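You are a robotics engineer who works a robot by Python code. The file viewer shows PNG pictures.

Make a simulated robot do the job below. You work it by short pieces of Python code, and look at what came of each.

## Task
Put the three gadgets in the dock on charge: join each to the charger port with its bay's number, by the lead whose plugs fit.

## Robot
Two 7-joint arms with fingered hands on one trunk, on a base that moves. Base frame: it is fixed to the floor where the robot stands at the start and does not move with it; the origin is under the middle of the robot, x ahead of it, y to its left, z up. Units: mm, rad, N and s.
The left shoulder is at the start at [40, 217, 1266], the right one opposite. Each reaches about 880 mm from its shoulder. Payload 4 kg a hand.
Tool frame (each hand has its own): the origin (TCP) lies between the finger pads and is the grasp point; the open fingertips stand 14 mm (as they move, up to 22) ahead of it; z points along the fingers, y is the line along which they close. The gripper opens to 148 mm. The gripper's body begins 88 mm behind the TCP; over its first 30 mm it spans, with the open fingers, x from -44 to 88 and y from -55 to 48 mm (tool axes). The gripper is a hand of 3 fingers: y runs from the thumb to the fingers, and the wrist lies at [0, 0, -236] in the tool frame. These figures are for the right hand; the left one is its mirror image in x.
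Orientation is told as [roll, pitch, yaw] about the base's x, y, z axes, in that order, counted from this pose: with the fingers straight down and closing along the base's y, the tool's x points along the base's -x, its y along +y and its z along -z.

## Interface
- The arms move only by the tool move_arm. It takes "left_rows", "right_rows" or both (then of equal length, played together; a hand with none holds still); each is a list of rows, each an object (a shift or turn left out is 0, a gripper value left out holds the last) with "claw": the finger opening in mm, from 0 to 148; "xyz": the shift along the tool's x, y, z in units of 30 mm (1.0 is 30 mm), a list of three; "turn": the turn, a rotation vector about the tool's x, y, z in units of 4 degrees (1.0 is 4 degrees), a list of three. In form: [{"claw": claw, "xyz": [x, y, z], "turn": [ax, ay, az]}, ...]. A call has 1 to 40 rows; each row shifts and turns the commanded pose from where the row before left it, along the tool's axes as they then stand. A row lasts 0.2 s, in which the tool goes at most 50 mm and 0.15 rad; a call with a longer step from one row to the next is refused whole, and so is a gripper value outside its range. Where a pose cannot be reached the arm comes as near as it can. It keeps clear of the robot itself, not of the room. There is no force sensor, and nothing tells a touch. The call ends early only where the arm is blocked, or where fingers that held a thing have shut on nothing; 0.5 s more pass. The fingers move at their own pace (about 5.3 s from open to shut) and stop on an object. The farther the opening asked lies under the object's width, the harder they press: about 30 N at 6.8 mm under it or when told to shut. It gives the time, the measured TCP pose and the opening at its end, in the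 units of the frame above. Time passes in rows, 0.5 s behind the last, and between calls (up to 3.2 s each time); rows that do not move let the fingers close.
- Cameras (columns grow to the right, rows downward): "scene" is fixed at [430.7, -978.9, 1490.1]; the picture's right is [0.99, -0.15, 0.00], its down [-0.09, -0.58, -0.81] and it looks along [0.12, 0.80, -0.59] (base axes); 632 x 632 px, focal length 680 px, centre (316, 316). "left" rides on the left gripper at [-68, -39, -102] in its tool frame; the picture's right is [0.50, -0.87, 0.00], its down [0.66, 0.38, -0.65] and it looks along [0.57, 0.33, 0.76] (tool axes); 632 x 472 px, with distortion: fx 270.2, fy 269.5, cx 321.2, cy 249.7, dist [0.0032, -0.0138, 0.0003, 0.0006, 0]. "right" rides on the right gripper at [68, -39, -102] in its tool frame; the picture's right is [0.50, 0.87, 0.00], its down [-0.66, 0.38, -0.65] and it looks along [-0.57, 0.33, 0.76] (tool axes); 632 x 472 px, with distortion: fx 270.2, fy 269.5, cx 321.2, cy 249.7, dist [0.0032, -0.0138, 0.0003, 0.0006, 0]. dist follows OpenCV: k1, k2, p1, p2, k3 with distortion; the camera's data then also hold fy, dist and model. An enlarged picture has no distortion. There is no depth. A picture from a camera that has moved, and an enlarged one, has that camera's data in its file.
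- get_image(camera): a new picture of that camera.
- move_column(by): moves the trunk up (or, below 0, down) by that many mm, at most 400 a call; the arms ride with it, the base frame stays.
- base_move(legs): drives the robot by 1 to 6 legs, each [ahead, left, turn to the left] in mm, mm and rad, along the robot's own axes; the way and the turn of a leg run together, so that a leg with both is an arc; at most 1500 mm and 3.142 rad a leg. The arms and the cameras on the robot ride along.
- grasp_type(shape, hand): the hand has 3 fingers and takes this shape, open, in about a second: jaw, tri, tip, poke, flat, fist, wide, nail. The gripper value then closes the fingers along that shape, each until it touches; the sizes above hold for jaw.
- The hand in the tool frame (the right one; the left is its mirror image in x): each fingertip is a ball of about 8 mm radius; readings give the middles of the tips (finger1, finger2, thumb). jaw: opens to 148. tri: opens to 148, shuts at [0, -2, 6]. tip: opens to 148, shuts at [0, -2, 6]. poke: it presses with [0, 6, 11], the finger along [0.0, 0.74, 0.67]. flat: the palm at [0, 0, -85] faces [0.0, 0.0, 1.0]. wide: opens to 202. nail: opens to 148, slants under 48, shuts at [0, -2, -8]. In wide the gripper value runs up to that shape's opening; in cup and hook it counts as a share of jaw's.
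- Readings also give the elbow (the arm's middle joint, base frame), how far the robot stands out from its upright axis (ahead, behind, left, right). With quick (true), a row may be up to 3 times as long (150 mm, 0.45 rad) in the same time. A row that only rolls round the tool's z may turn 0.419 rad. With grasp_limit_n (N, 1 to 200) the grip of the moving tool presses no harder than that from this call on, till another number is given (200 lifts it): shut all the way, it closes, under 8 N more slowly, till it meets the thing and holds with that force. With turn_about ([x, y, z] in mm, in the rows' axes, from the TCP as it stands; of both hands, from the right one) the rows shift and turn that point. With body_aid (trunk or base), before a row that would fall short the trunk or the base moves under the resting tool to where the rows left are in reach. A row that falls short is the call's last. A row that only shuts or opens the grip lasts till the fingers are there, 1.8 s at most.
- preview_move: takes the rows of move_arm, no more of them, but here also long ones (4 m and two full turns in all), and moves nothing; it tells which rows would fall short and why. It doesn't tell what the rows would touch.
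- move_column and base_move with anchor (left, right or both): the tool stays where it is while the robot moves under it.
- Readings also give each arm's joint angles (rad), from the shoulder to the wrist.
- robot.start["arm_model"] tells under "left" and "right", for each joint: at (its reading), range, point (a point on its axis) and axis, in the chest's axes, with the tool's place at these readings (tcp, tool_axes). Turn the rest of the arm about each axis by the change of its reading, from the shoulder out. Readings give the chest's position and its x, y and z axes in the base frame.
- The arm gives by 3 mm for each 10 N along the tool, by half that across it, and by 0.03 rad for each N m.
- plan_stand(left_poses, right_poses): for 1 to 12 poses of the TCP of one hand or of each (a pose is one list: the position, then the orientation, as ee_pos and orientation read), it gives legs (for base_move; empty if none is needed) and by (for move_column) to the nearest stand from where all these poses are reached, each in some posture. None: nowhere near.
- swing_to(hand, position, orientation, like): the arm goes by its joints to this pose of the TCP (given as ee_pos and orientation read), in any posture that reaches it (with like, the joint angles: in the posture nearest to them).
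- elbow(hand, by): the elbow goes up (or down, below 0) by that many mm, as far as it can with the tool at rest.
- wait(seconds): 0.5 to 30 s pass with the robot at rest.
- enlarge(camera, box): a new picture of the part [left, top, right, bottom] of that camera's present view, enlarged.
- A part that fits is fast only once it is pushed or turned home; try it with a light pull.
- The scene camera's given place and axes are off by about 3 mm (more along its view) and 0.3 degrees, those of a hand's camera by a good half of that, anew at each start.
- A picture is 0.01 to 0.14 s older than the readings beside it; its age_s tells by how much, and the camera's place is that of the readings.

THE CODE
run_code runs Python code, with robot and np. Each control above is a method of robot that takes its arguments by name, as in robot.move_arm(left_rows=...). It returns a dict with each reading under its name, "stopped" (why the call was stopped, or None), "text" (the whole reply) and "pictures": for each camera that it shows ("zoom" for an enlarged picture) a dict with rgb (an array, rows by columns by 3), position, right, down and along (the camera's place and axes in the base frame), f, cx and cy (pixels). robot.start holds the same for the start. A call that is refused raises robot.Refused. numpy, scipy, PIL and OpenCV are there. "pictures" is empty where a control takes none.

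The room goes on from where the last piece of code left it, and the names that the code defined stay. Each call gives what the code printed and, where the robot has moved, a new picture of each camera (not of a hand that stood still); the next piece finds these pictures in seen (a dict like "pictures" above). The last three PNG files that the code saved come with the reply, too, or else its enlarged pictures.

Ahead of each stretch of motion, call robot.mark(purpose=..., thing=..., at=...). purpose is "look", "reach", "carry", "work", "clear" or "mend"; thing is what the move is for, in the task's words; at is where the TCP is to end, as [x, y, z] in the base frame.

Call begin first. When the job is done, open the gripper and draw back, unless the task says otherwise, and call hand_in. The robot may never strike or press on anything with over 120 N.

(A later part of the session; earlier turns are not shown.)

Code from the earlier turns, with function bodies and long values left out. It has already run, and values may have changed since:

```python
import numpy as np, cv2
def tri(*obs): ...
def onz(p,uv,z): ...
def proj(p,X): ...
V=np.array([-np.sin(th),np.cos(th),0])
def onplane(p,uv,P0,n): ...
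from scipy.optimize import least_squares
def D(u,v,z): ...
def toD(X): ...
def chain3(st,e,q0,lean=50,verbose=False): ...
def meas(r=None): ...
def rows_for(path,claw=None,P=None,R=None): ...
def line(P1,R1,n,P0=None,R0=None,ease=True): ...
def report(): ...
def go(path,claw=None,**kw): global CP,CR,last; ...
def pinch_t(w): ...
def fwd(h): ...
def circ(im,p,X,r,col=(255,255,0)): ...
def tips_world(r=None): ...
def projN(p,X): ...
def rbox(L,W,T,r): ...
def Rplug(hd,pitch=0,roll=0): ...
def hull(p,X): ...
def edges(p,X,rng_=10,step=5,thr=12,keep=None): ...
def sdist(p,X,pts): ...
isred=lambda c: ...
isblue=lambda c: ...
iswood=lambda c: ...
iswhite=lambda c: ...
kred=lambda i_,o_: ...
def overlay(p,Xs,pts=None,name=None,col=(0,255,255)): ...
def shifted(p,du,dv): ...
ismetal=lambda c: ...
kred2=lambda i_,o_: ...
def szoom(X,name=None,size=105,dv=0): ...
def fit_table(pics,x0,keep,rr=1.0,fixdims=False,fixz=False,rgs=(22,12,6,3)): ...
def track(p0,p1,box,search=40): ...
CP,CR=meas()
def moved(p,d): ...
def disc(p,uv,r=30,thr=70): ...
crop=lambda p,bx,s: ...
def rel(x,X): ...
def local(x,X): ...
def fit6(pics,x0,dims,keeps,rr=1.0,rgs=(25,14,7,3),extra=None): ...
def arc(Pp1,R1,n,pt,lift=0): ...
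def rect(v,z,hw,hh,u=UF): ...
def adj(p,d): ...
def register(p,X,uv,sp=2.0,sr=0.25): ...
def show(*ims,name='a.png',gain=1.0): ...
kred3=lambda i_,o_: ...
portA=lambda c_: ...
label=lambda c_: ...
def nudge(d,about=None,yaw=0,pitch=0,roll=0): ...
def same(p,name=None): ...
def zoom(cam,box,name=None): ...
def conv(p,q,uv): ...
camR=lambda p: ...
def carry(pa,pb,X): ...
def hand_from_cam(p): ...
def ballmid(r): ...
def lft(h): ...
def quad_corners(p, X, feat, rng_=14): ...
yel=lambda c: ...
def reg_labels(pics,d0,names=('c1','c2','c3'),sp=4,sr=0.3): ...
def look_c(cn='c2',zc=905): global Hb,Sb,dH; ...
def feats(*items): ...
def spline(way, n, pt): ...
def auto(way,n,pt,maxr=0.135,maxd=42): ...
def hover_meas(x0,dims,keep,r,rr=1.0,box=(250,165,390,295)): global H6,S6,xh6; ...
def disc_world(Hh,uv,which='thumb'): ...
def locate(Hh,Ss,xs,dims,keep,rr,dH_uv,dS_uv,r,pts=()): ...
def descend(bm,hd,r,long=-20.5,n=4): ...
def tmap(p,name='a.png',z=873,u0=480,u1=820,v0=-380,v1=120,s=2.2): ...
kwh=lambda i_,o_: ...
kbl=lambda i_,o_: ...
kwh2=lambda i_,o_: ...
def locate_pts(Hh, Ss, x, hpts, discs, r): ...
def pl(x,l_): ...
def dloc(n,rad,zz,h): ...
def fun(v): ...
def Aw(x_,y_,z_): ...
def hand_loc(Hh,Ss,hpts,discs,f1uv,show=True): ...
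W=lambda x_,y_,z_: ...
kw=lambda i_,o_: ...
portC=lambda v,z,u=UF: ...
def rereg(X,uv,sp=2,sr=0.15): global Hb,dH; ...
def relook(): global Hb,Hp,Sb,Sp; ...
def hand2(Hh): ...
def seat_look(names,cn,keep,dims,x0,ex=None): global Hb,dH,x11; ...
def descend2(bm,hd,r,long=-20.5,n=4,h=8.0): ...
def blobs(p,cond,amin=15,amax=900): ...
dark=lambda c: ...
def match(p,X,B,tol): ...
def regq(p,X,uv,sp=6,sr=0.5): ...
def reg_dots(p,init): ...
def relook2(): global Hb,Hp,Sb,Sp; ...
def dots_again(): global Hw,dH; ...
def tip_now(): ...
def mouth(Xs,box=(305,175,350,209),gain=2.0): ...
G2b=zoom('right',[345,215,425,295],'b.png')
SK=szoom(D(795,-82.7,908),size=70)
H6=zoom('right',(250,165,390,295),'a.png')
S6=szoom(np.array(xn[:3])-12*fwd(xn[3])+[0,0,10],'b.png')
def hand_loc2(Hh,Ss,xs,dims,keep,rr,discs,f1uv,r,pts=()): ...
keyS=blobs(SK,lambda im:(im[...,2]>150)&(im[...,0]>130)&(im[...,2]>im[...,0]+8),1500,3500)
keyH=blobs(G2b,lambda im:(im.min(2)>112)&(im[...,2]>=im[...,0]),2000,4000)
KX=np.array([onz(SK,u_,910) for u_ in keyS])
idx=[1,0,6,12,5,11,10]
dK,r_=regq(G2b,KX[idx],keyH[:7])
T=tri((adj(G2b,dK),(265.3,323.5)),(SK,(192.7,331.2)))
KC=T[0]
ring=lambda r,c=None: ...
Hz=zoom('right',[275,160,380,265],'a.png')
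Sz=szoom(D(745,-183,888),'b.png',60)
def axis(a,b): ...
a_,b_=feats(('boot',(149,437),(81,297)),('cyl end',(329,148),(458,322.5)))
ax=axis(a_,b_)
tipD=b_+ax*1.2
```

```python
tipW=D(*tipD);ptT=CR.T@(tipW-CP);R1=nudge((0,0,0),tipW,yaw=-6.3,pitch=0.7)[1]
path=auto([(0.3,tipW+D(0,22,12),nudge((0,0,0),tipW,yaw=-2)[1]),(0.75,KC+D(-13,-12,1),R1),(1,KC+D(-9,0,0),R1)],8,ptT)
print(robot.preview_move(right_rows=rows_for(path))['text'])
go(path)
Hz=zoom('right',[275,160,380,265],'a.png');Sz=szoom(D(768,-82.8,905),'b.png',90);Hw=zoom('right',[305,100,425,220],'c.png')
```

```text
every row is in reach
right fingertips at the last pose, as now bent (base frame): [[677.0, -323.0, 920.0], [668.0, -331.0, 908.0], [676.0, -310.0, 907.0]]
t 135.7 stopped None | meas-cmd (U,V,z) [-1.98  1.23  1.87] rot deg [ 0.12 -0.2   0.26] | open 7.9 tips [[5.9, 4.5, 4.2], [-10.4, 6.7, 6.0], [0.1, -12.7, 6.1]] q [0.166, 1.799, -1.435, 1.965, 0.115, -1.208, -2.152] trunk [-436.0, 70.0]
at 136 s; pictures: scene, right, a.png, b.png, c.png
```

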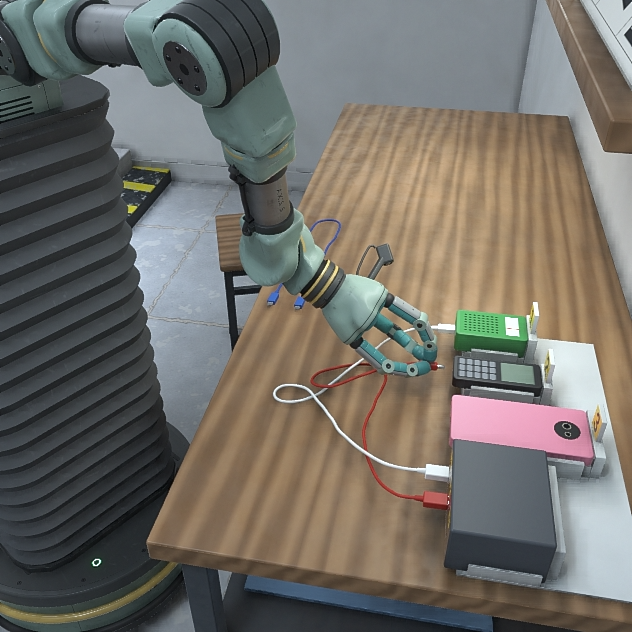

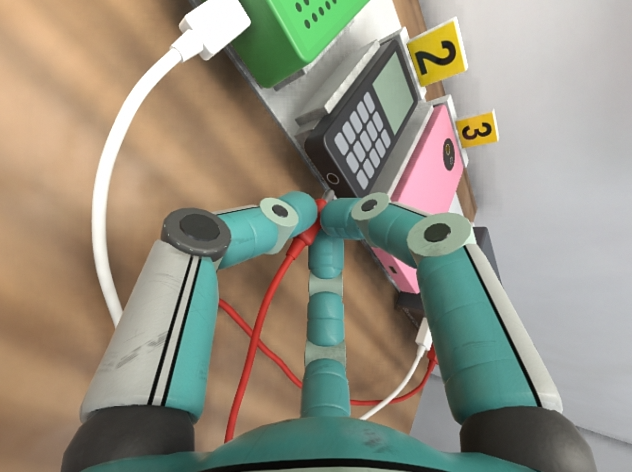

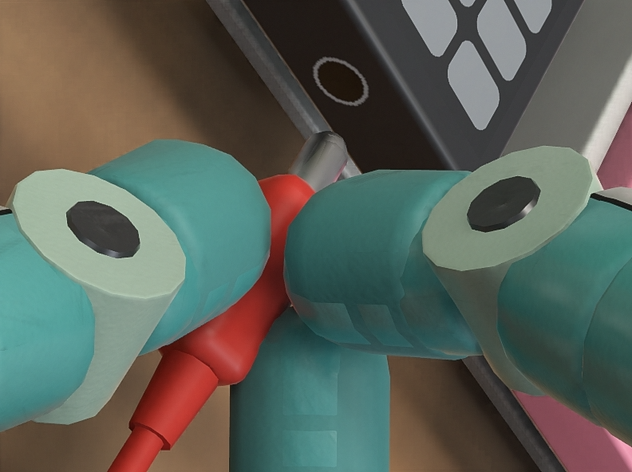

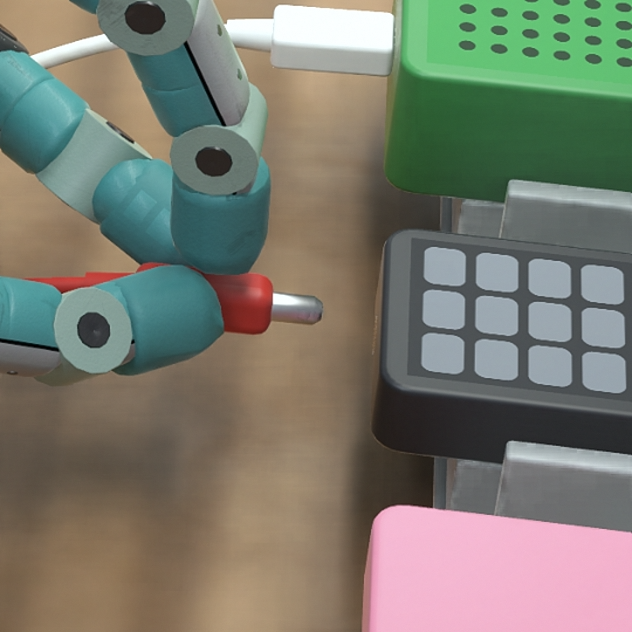

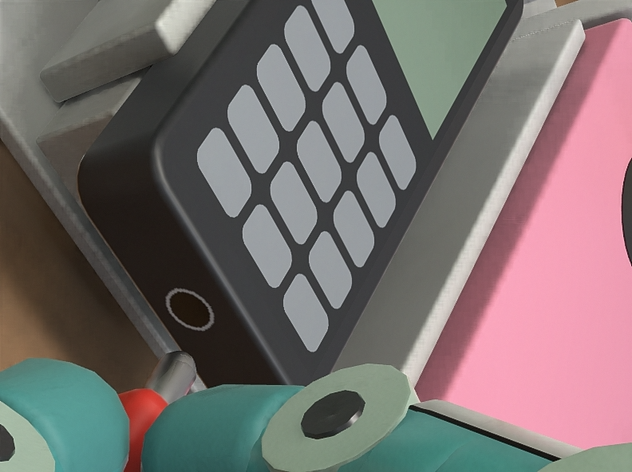

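```python
def reg_keys(d0,box=(305,100,425,220)):
    Hw=zoom('right',box);im=Hw['rgb'].astype(int);pr=projN(adj(Hw,d0),KX)
    lv=np.median([im[int(v),int(u)].min() for u,v in pr if 0<v<470 and 0<u<630])
    kh=blobs(Hw,lambda im:(im.min(2)>0.73*lv)&(im[...,2]>=im[...,0]-2),1000,4500);kh=kh[kh[:,1]>48]
    dd=np.linalg.norm(pr[None]-kh[:,None],axis=2);ok=dd.min(1)<25;idx=dd.argmin(1)[ok];kh=kh[ok]
    s=least_squares(lambda d:np.r_[(projN(adj(Hw,d),KX[idx])-kh).ravel(),d[:3]/6,(d[3:]-dK[3:])/0.4],d0,loss='soft_l1',f_scale=0.5)
    print('keys',len(idx),np.sqrt(np.mean(s.fun[:-6]**2)).round(2),toD(s.x[:3]),s.x[3:]);return s.x
dH=reg_keys(dK);Hb=adj(Hz,dH);Sb=Sz;print(proj(Hb,KC),proj(Sb,KC))
overlay(Hb,[ring(3.75),ring(2.9)],name='a.png')
crop=lambda p,c,r=50,k=6:cv2.resize(p['rgb'][c[1]-r:c[1]+r,c[0]-r:c[0]+r],None,fx=k,fy=k,interpolation=cv2.INTER_CUBIC)
show(crop(Hz,(320,160)),crop(Sz,(300,310)),name='b.png',gain=1.4);show(crop(Hz,(160,420)),crop(Sz,(100,280)),name='c.png',gain=1.4)
```

```text
keys 14 0.1 [ 0.29 -1.12 -0.99] [ 0.32 -0.02  0.43]
[340.73  81.96] [374.63 334.85]
at 136 s; pictures: a.png, b.png, c.png
```

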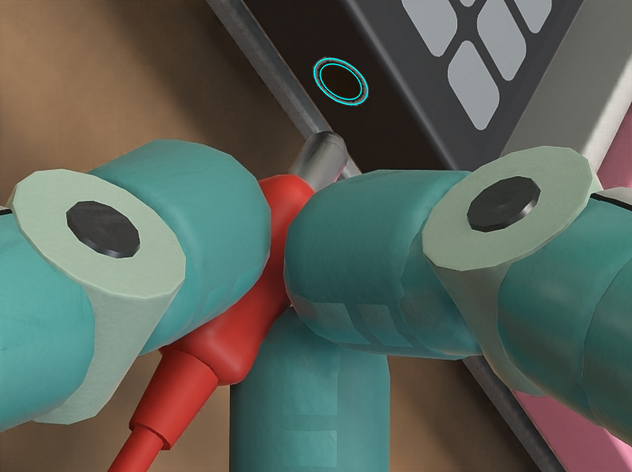

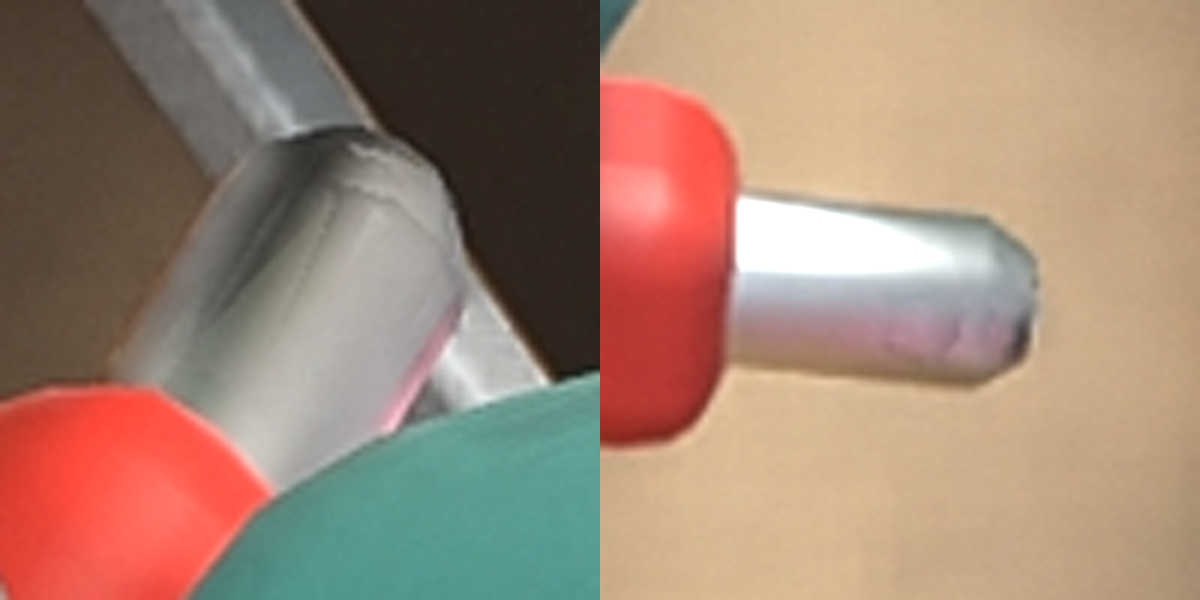

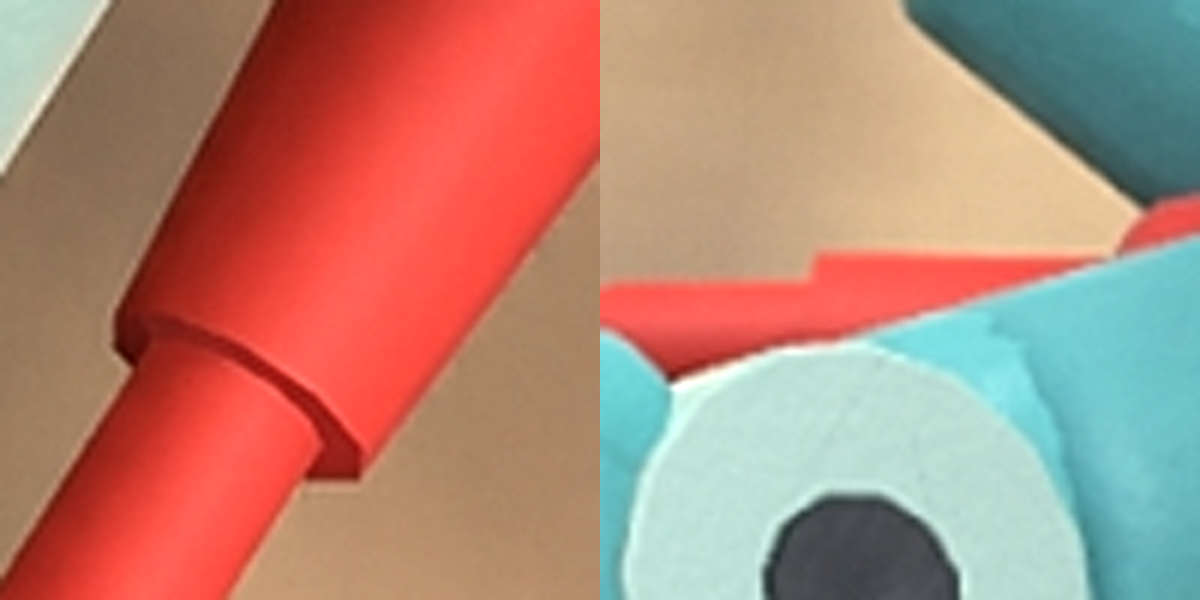

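```python
a_,b_=feats(('boot',(149.6,436.7),(85.0,286.7)),('cyl end',(329.6,147.7),(313.4,310.2)));ax=axis(a_,b_);tipD=b_+1.7*ax;print(tipD-toD(KC))
```

```text
boot [723.96 -83.87 906.08] [0.22, 0.22]
cyl end [766.77 -83.44 906.65] [0.03, 0.03]
len 42.81874374405464 yaw 0.5764595305627627 pitch(nose up) 0.7519935088168626
[-10.16  -0.6    4.76]
at 136 s; pictures: none, as the robot has not moved
```

```python
go(line(*nudge((7.6,0.6,-4.76)),3))
Hp,Sp=Hb,Sb;dH=reg_keys(dH);Hb=adj(same(Hp,'a.png'),dH);Sb=same(Sp,'b.png')
ts=track(Sp,Sb,[250,280,328,338],60);th=track(Hp,Hb,[120,400,200,460],10);th2=track(Hp,Hb,[275,150,335,200],10);print(ts,th,th2)
a_,b_=feats(('boot',np.array((149.6,436.7))+th[:2],np.array((85.0,286.7))+ts[:2]),('cyl end',np.array((329.6,147.7))+th2[:2],np.array((313.4,310.2))+ts[:2]));ax=axis(a_,b_);tipD=b_+1.7*ax;print(tipD-toD(KC))
HB0,SB0=Hp,Sp
```

```text
t 136.8 stopped None | meas-cmd (U,V,z) [-2.85  1.36  0.33] rot deg [ 0.21 -0.12  0.38] | open 7.9 tips [[5.9, 4.5, 4.2], [-10.4, 6.7, 6.0], [0.1, -12.7, 6.1]] q [0.164, 1.782, -1.424, 1.93, 0.11, -1.185, -2.164] trunk [-436.0, 70.0]
keys 13 0.09 [ 1.77 -2.21 -1.87] [0.25 0.02 0.46]
[32.93 25.06  0.96] [0.25 0.14 0.92] [-1.05  0.78  0.91]
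boot [730.74 -83.3  900.5 ] [0.06, 0.06]
cyl end [773.55 -82.8  901.03] [0.1, 0.1]
len 42.8152429557445 yaw 0.6755322140813341 pitch(nose up) 0.6993703107388854
[-3.37  0.04 -0.86]
at 137 s; pictures: scene, right, a.png, b.png
```

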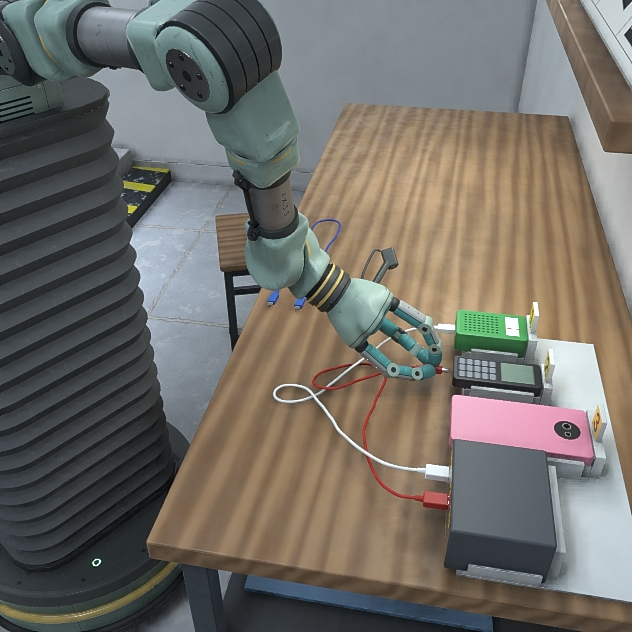

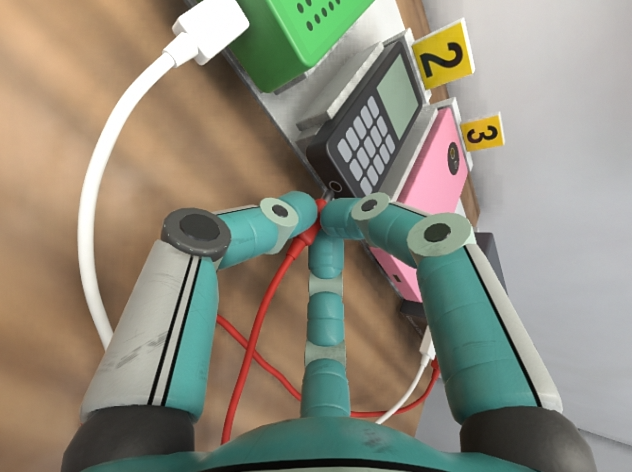

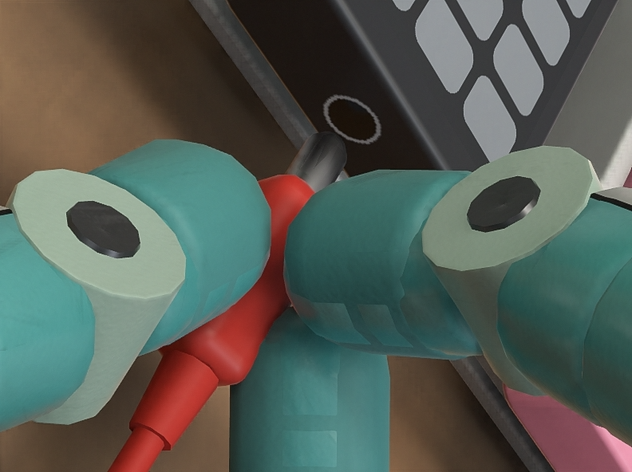

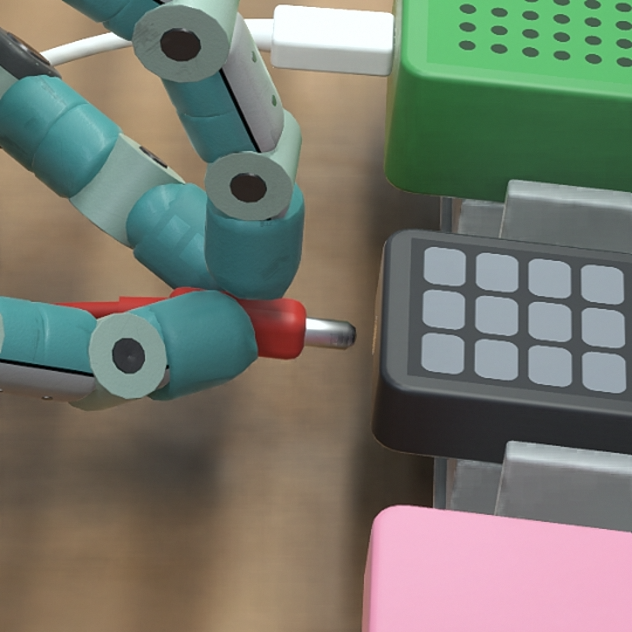

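```python
robot.mark(purpose='work',thing='red lead, round plug into the bay 2 gadget',at=(CP+D(13.5,0,0.7)).tolist())
go([(CP+D(1.5,0,0.7),CR),(CP+D(3.5,0,0.7),CR),(CP+D(5.5,0,0.7),CR),(CP+D(7.5,0,0.7),CR)])
def bl():
    global dH,Hb,Sb,tipD
    dH=reg_keys(dH);Hb=adj(same(HB0,'a.png'),dH);Sb=same(SB0,'b.png')
    ts=track(SB0,Sb,[235,290,282,338],110);th=track(HB0,Hb,[120,400,200,450],20);print(ts,th,'phone moved px',track(SB0,Sb,[410,240,620,400],10))
    fr=onplane(Sb,np.array((272,306.5))+ts[:2],KC,V);print('front',toD(fr-KC))
bl()
```

```text
t 138.1 stopped None | meas-cmd (U,V,z) [-2.26  1.82 -0.67] rot deg [ 0.08 -0.09  0.24] | open 7.9 tips [[5.9, 4.5, 4.2], [-10.4, 6.7, 6.0], [0.1, -12.2, 5.5]] q [0.164, 1.78, -1.412, 1.906, 0.11, -1.154, -2.183] trunk [-436.0, 70.0]
keys 14 0.09 [ 0.8  -0.84 -1.83] [ 0.3  -0.06  0.48]
[66.59 25.87  0.97] [-7.33  2.11  0.89] phone moved px [2.68 0.2  0.99]
front [-6.65  0.   -0.45]
at 138 s; pictures: scene, right, a.png, b.png
```

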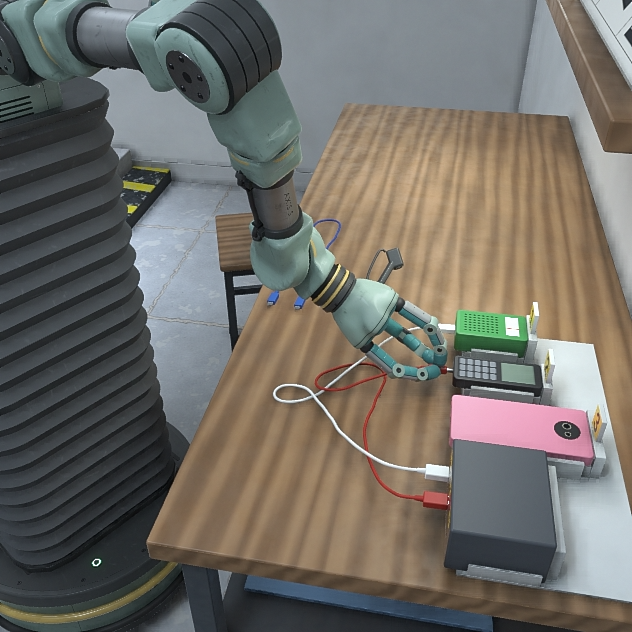

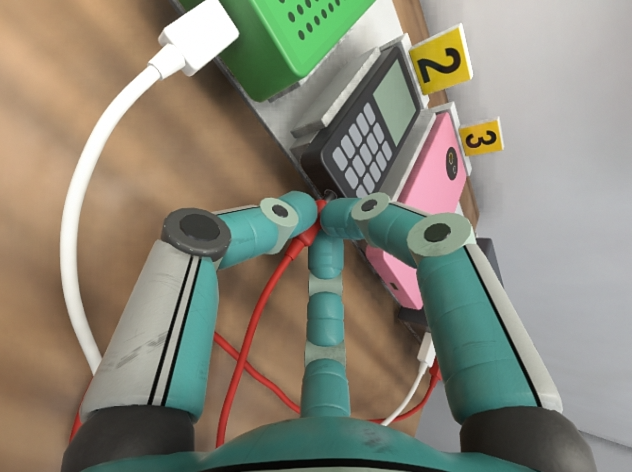

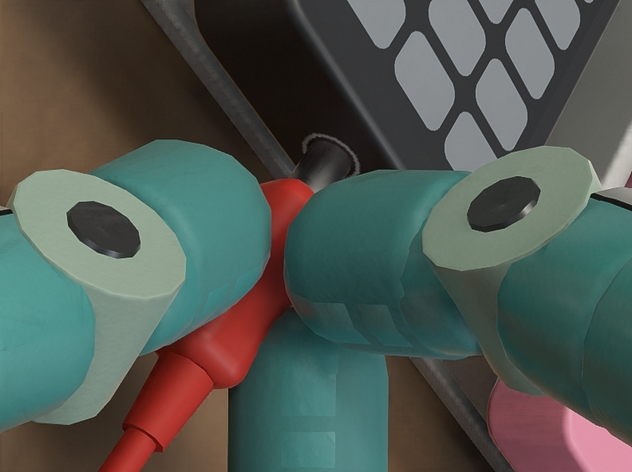

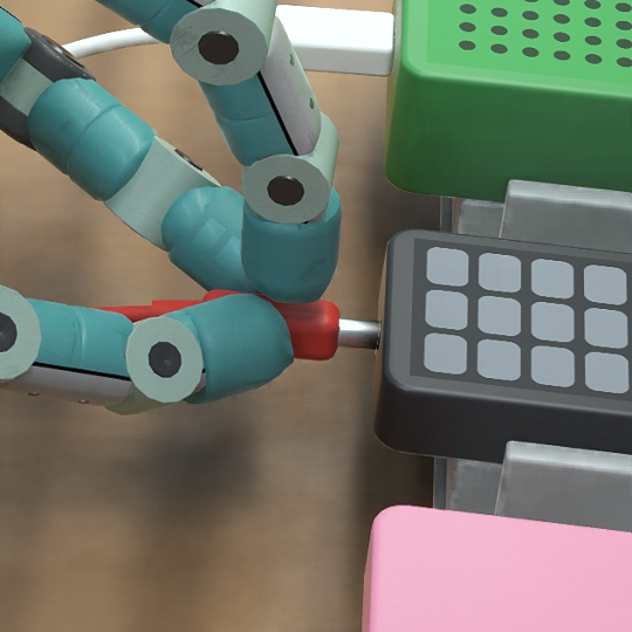

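```python
KC=KC+D(0.5,0,0);KX=KX+D(0.5,0,0);dH=reg_keys(dH);Hb=adj(same(HB0),dH)
a_,=feats(('boot',(149.6-7.33,436.7+2.11),(152,314)));ax=axis(a_,toD(KC));print(proj(Hb,KC),proj(Sb,KC))
mouth(KC);show(crop(Hb,(320,160)),crop(Sb,(170,300)),name='c.png',gain=1.6)
```

```text
keys 14 0.09 [ 1.3  -0.84 -1.82] [ 0.3  -0.05  0.48]
boot [736.96 -82.57 900.25] [0.24, 0.24]
len 42.20291229039275 yaw -0.3366619229364116 pitch(nose up) 2.24516911933378
[330.83 156.9 ] [377.33 335.17]
at 138 s; pictures: a.png, b.png, c.png
```

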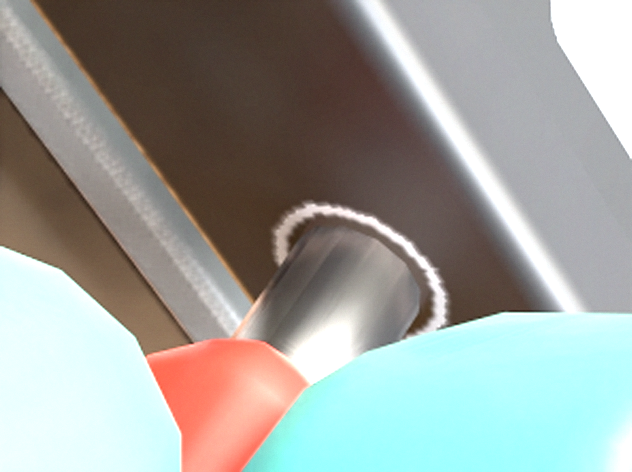

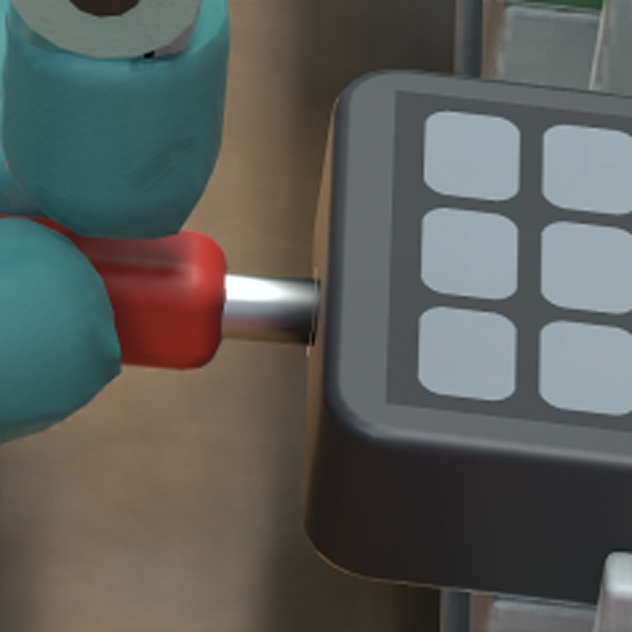

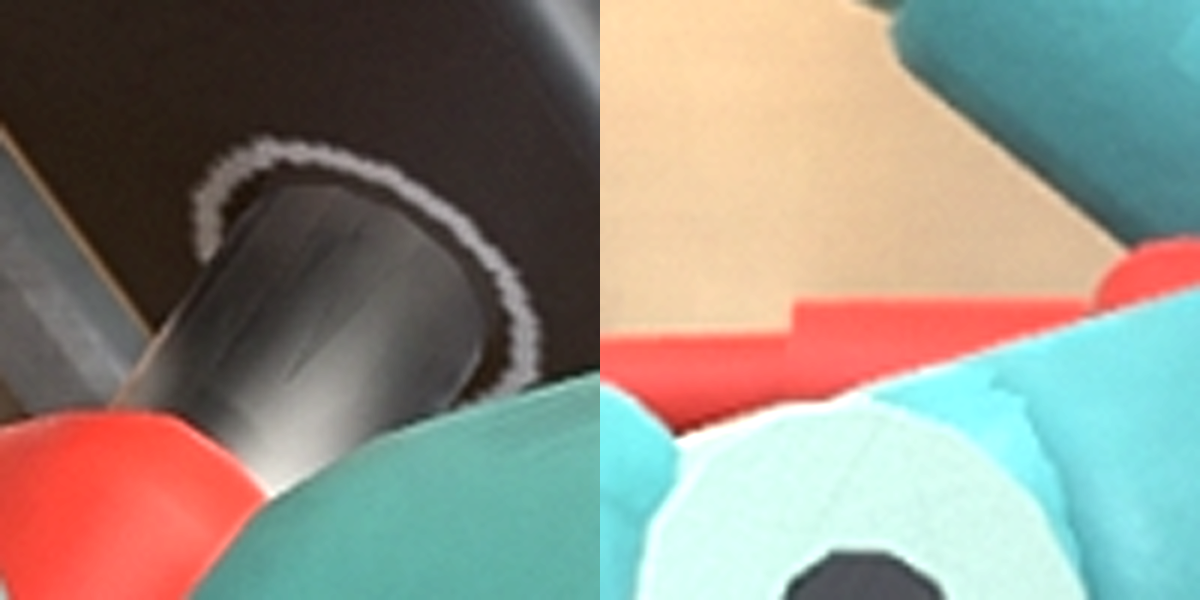

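```python
go([(CP+D(0.3,0,0.3),CR),(CP+D(1.5,0,0.5),CR),(CP+D(3,0,0.5),CR),(CP+D(4.5,0,0.5),CR)],claw=4,grasp_limit_n=7.5)
bl()
```

```text
t 139.5 stopped None | meas-cmd (U,V,z) [-4.45  2.19 -0.77] rot deg [ 0.21 -0.12  0.33] | open 7.8 tips [[3.2, 1.6, 1.9], [-10.4, 6.7, 6.0], [0.1, -12.2, 5.5]] q [0.162, 1.777, -1.405, 1.895, 0.11, -1.14, -2.192] trunk [-436.0, 70.0]
keys 13 0.1 [ 0.85 -0.62  0.02] [ 0.25 -0.05  0.48]
[76.63 26.7   0.91] [-9.85  5.44  0.88] phone moved px [2.68 0.3  0.99]
front [-5.29 -0.   -0.36]
at 139 s; pictures: scene, a.png, b.png
```

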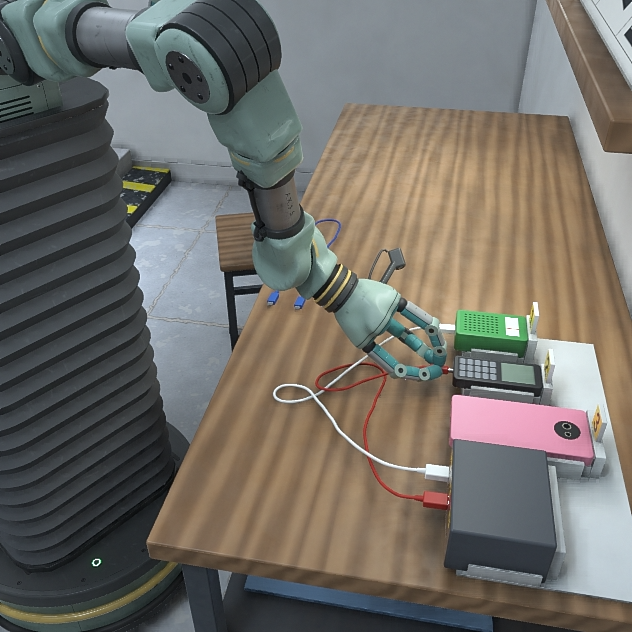

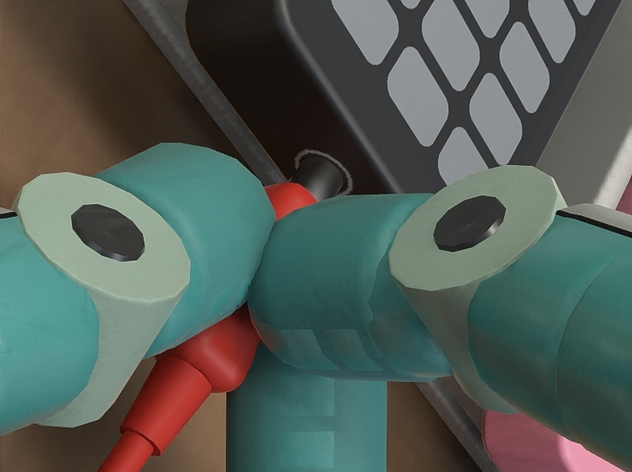

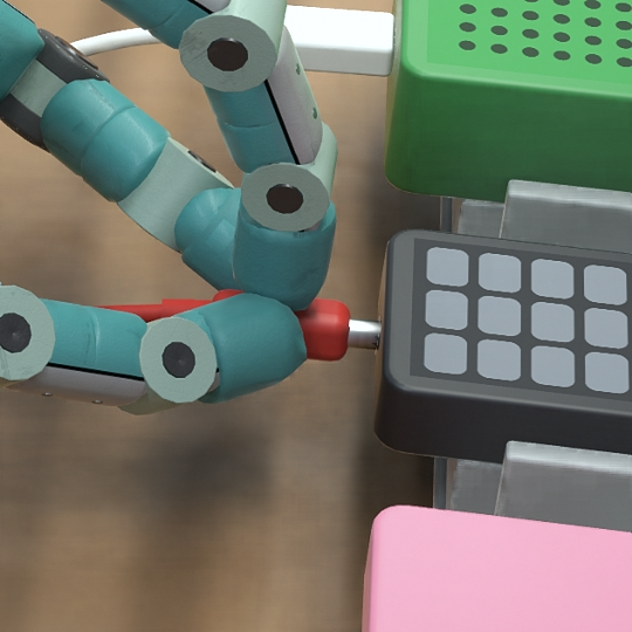

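```python
a_,=feats(('boot',(149.6-9.85,436.7+5.44),(162,313.3)));ax=axis(a_,toD(KC))
e_=toD(KC)-a_
go([(CP+D(s*6.5,0.4*e_[1]*min(1,2*s),0.2*e_[2]*min(1,2*s)),CR) for s in (.2,.4,.6,.8,1)])
bl()
```

```text
boot [738.86 -82.13 900.36] [0.18, 0.18]
len 40.3033536020775 yaw -0.9883489031060063 pitch(nose up) 2.1925546467842496
t 140.7 stopped None | meas-cmd (U,V,z) [-4.75  1.96  0.72] rot deg [0.17 0.22 0.42] | open 7.8 tips [[3.2, 1.6, 1.9], [-9.7, 5.9, 5.9], [0.1, -12.2, 5.5]] q [0.162, 1.778, -1.393, 1.873, 0.112, -1.107, -2.213] trunk [-436.0, 70.0]
keys 13 0.11 [ 0.61 -2.78 -0.13] [ 0.29 -0.08  0.37]
[-80.15  93.08   0.53] [-11.17  11.13   0.92] phone moved px [2.69 0.38 0.99]
front [-32.56  -0.   -21.38]
at 141 s; pictures: scene, right, a.png, b.png
```

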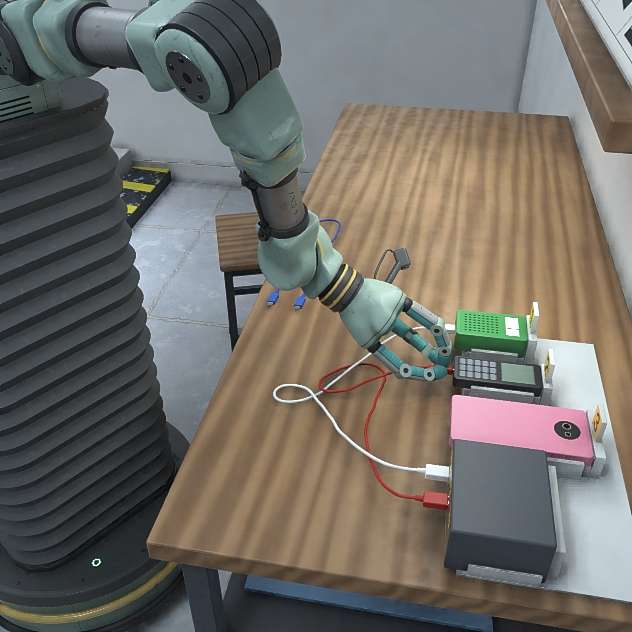

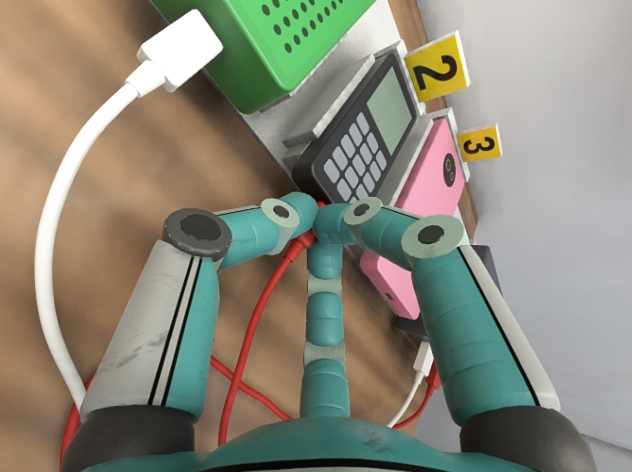

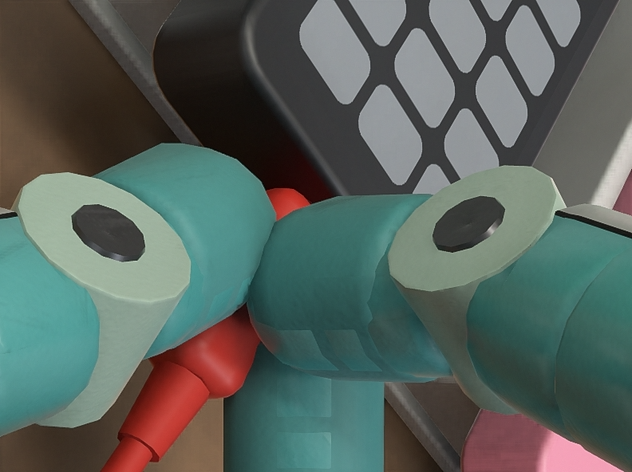

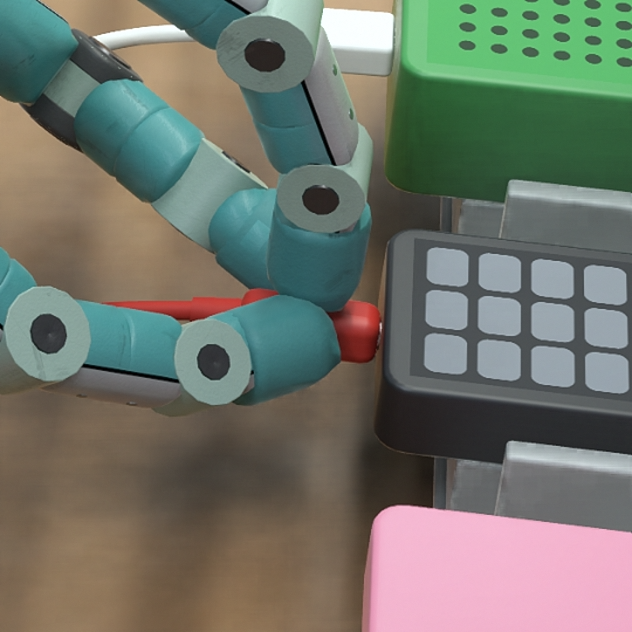

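```python
M0=szoom(KC+D(-5,0,0),size=40)
go([(CP+D(0.9,0,-0.1),CR),(CP+D(1.8,0,-0.2),CR)])
M1=same(M0);Hc=same(HB0,'b.png');show(M0['rgb'],M1['rgb'],gain=1.3)
```

```text
t 141.4 stopped None | meas-cmd (U,V,z) [-6.01  1.93  0.82] rot deg [0.17 0.22 0.3 ] | open 7.8 tips [[3.2, 1.6, 1.9], [-9.7, 5.9, 5.9], [0.1, -12.2, 5.5]] q [0.161, 1.775, -1.389, 1.866, 0.112, -1.101, -2.218] trunk [-436.0, 70.0]
at 141 s; pictures: scene, b.png, a.png
```

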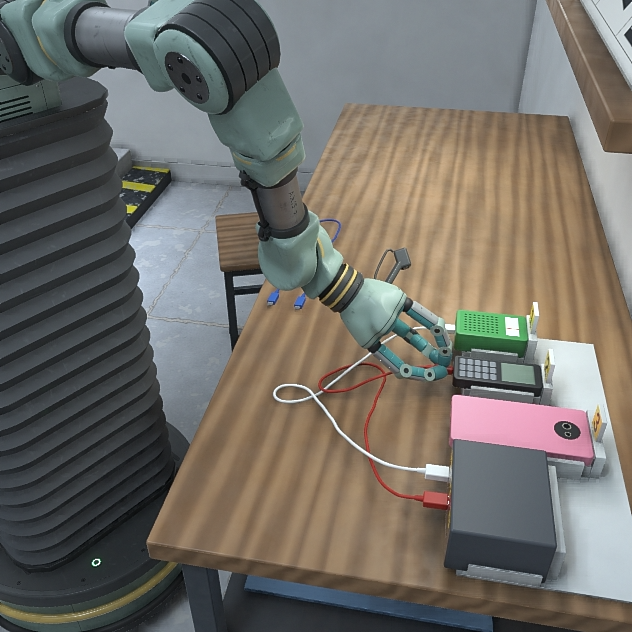

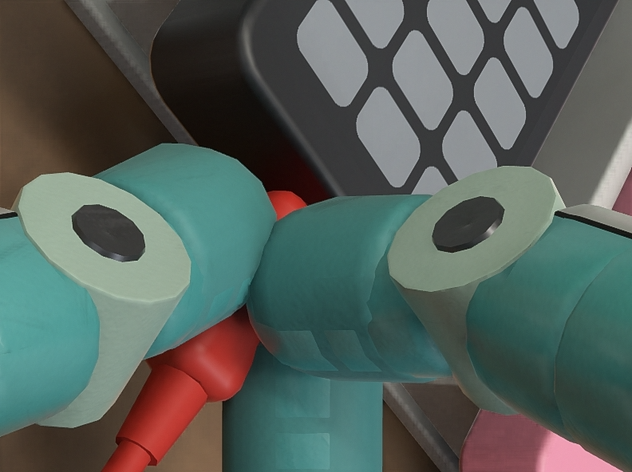

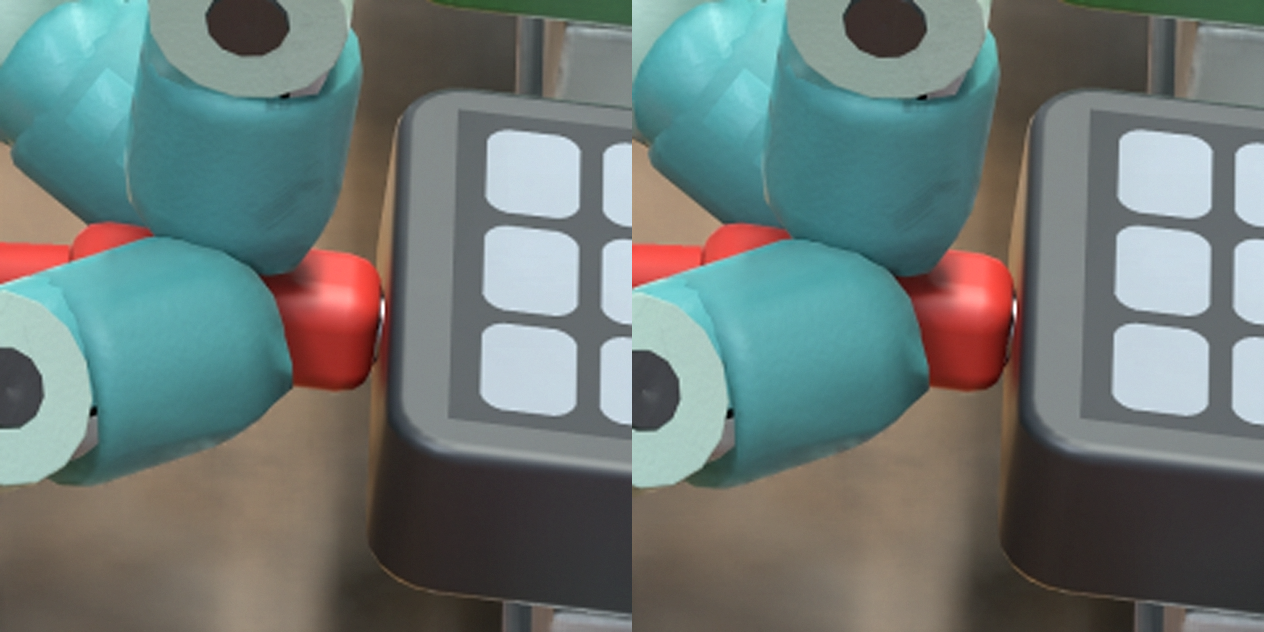

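```python
go([(CP+D(-s,0,0),CR) for s in(2,4.5,6.3)])
M2=same(M0);Hc=same(HB0,'b.png');show(M1['rgb'],M2['rgb'],gain=1.3)
print('phone',track(M1,M2,[470,120,600,420],25),'plug',track(M1,M2,[320,262,375,400],25),'finger',track(M1,M2,[30,300,120,490],25))
```

```text
t 142.3 stopped None | meas-cmd (U,V,z) [-0.15  1.99  1.22] rot deg [ 0.17 -0.08  0.44] | open 7.7 tips [[3.2, 1.6, 1.9], [-9.7, 5.9, 5.9], [0.1, -12.2, 5.5]] q [0.161, 1.78, -1.396, 1.881, 0.11, -1.124, -2.203] trunk [-436.0, 70.0]
phone [-0.07 -0.16  1.  ] plug [-0.06  0.21  0.99] finger [-13.45  -4.94   0.99]
at 142 s; pictures: scene, b.png, a.png
```

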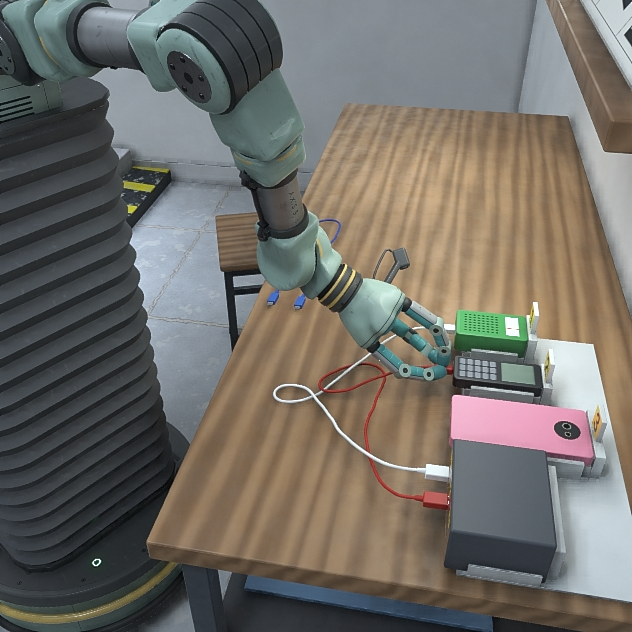

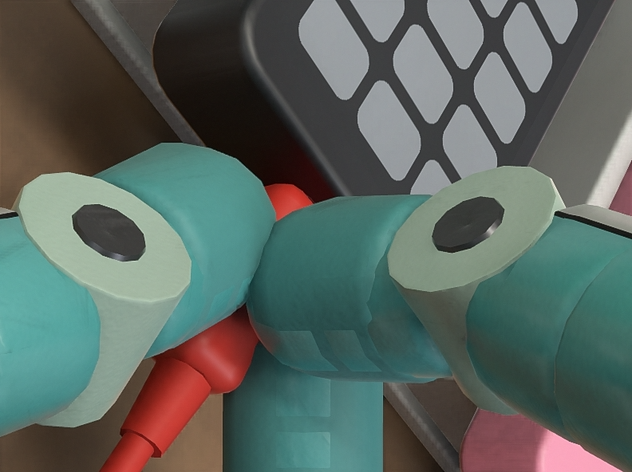

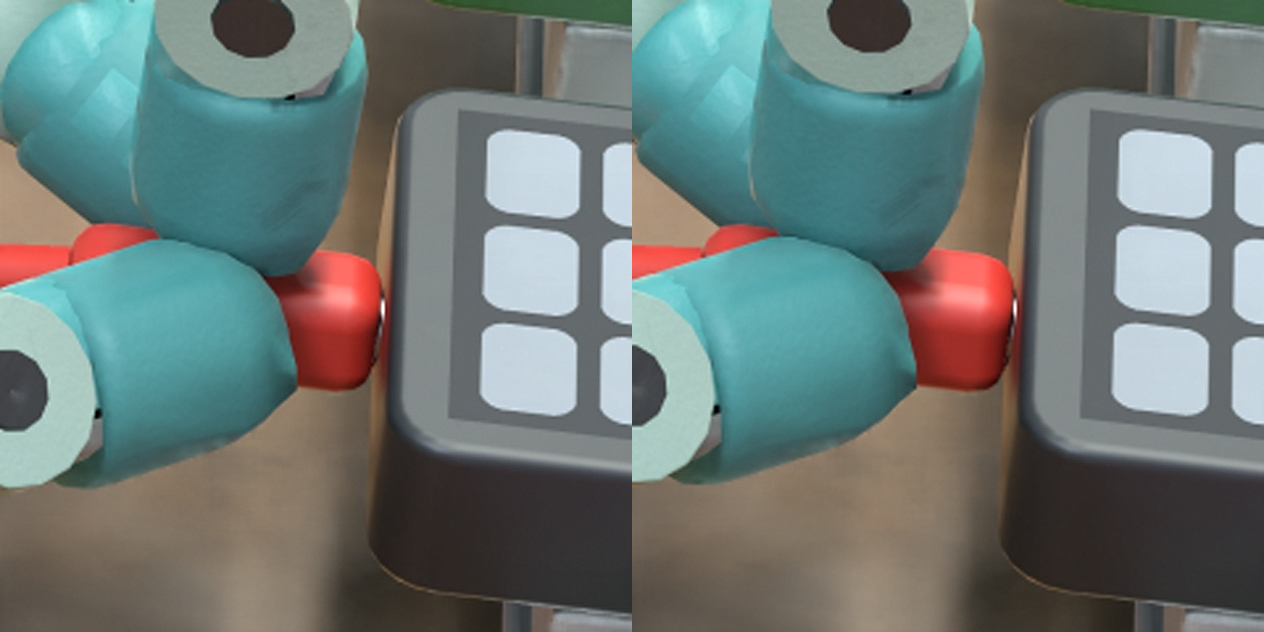

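```python
go([(CP+D(-s,0,0),CR) for s in(0.8,1.6)])
M3=same(M0);show(M2['rgb'],M3['rgb'],gain=1.3)
print('phone',track(M1,M3,[470,120,600,420],35),'plug',track(M1,M3,[320,262,375,400],35),'finger',track(M1,M3,[40,300,120,490],35))
```

```text
t 142.9 stopped None | meas-cmd (U,V,z) [-1.17  0.98  1.42] rot deg [ 0.18 -0.15  0.4 ] | open 7.9 tips [[3.2, 1.6, 1.9], [-9.7, 5.9, 5.9], [0.1, -12.2, 5.5]] q [0.161, 1.78, -1.4, 1.888, 0.108, -1.133, -2.196] trunk [-436.0, 70.0]
phone [-10.31  -1.42   0.99] plug [-10.12  -0.74   0.99] finger [-27.26  -6.26   0.99]
at 143 s; pictures: scene, a.png
```

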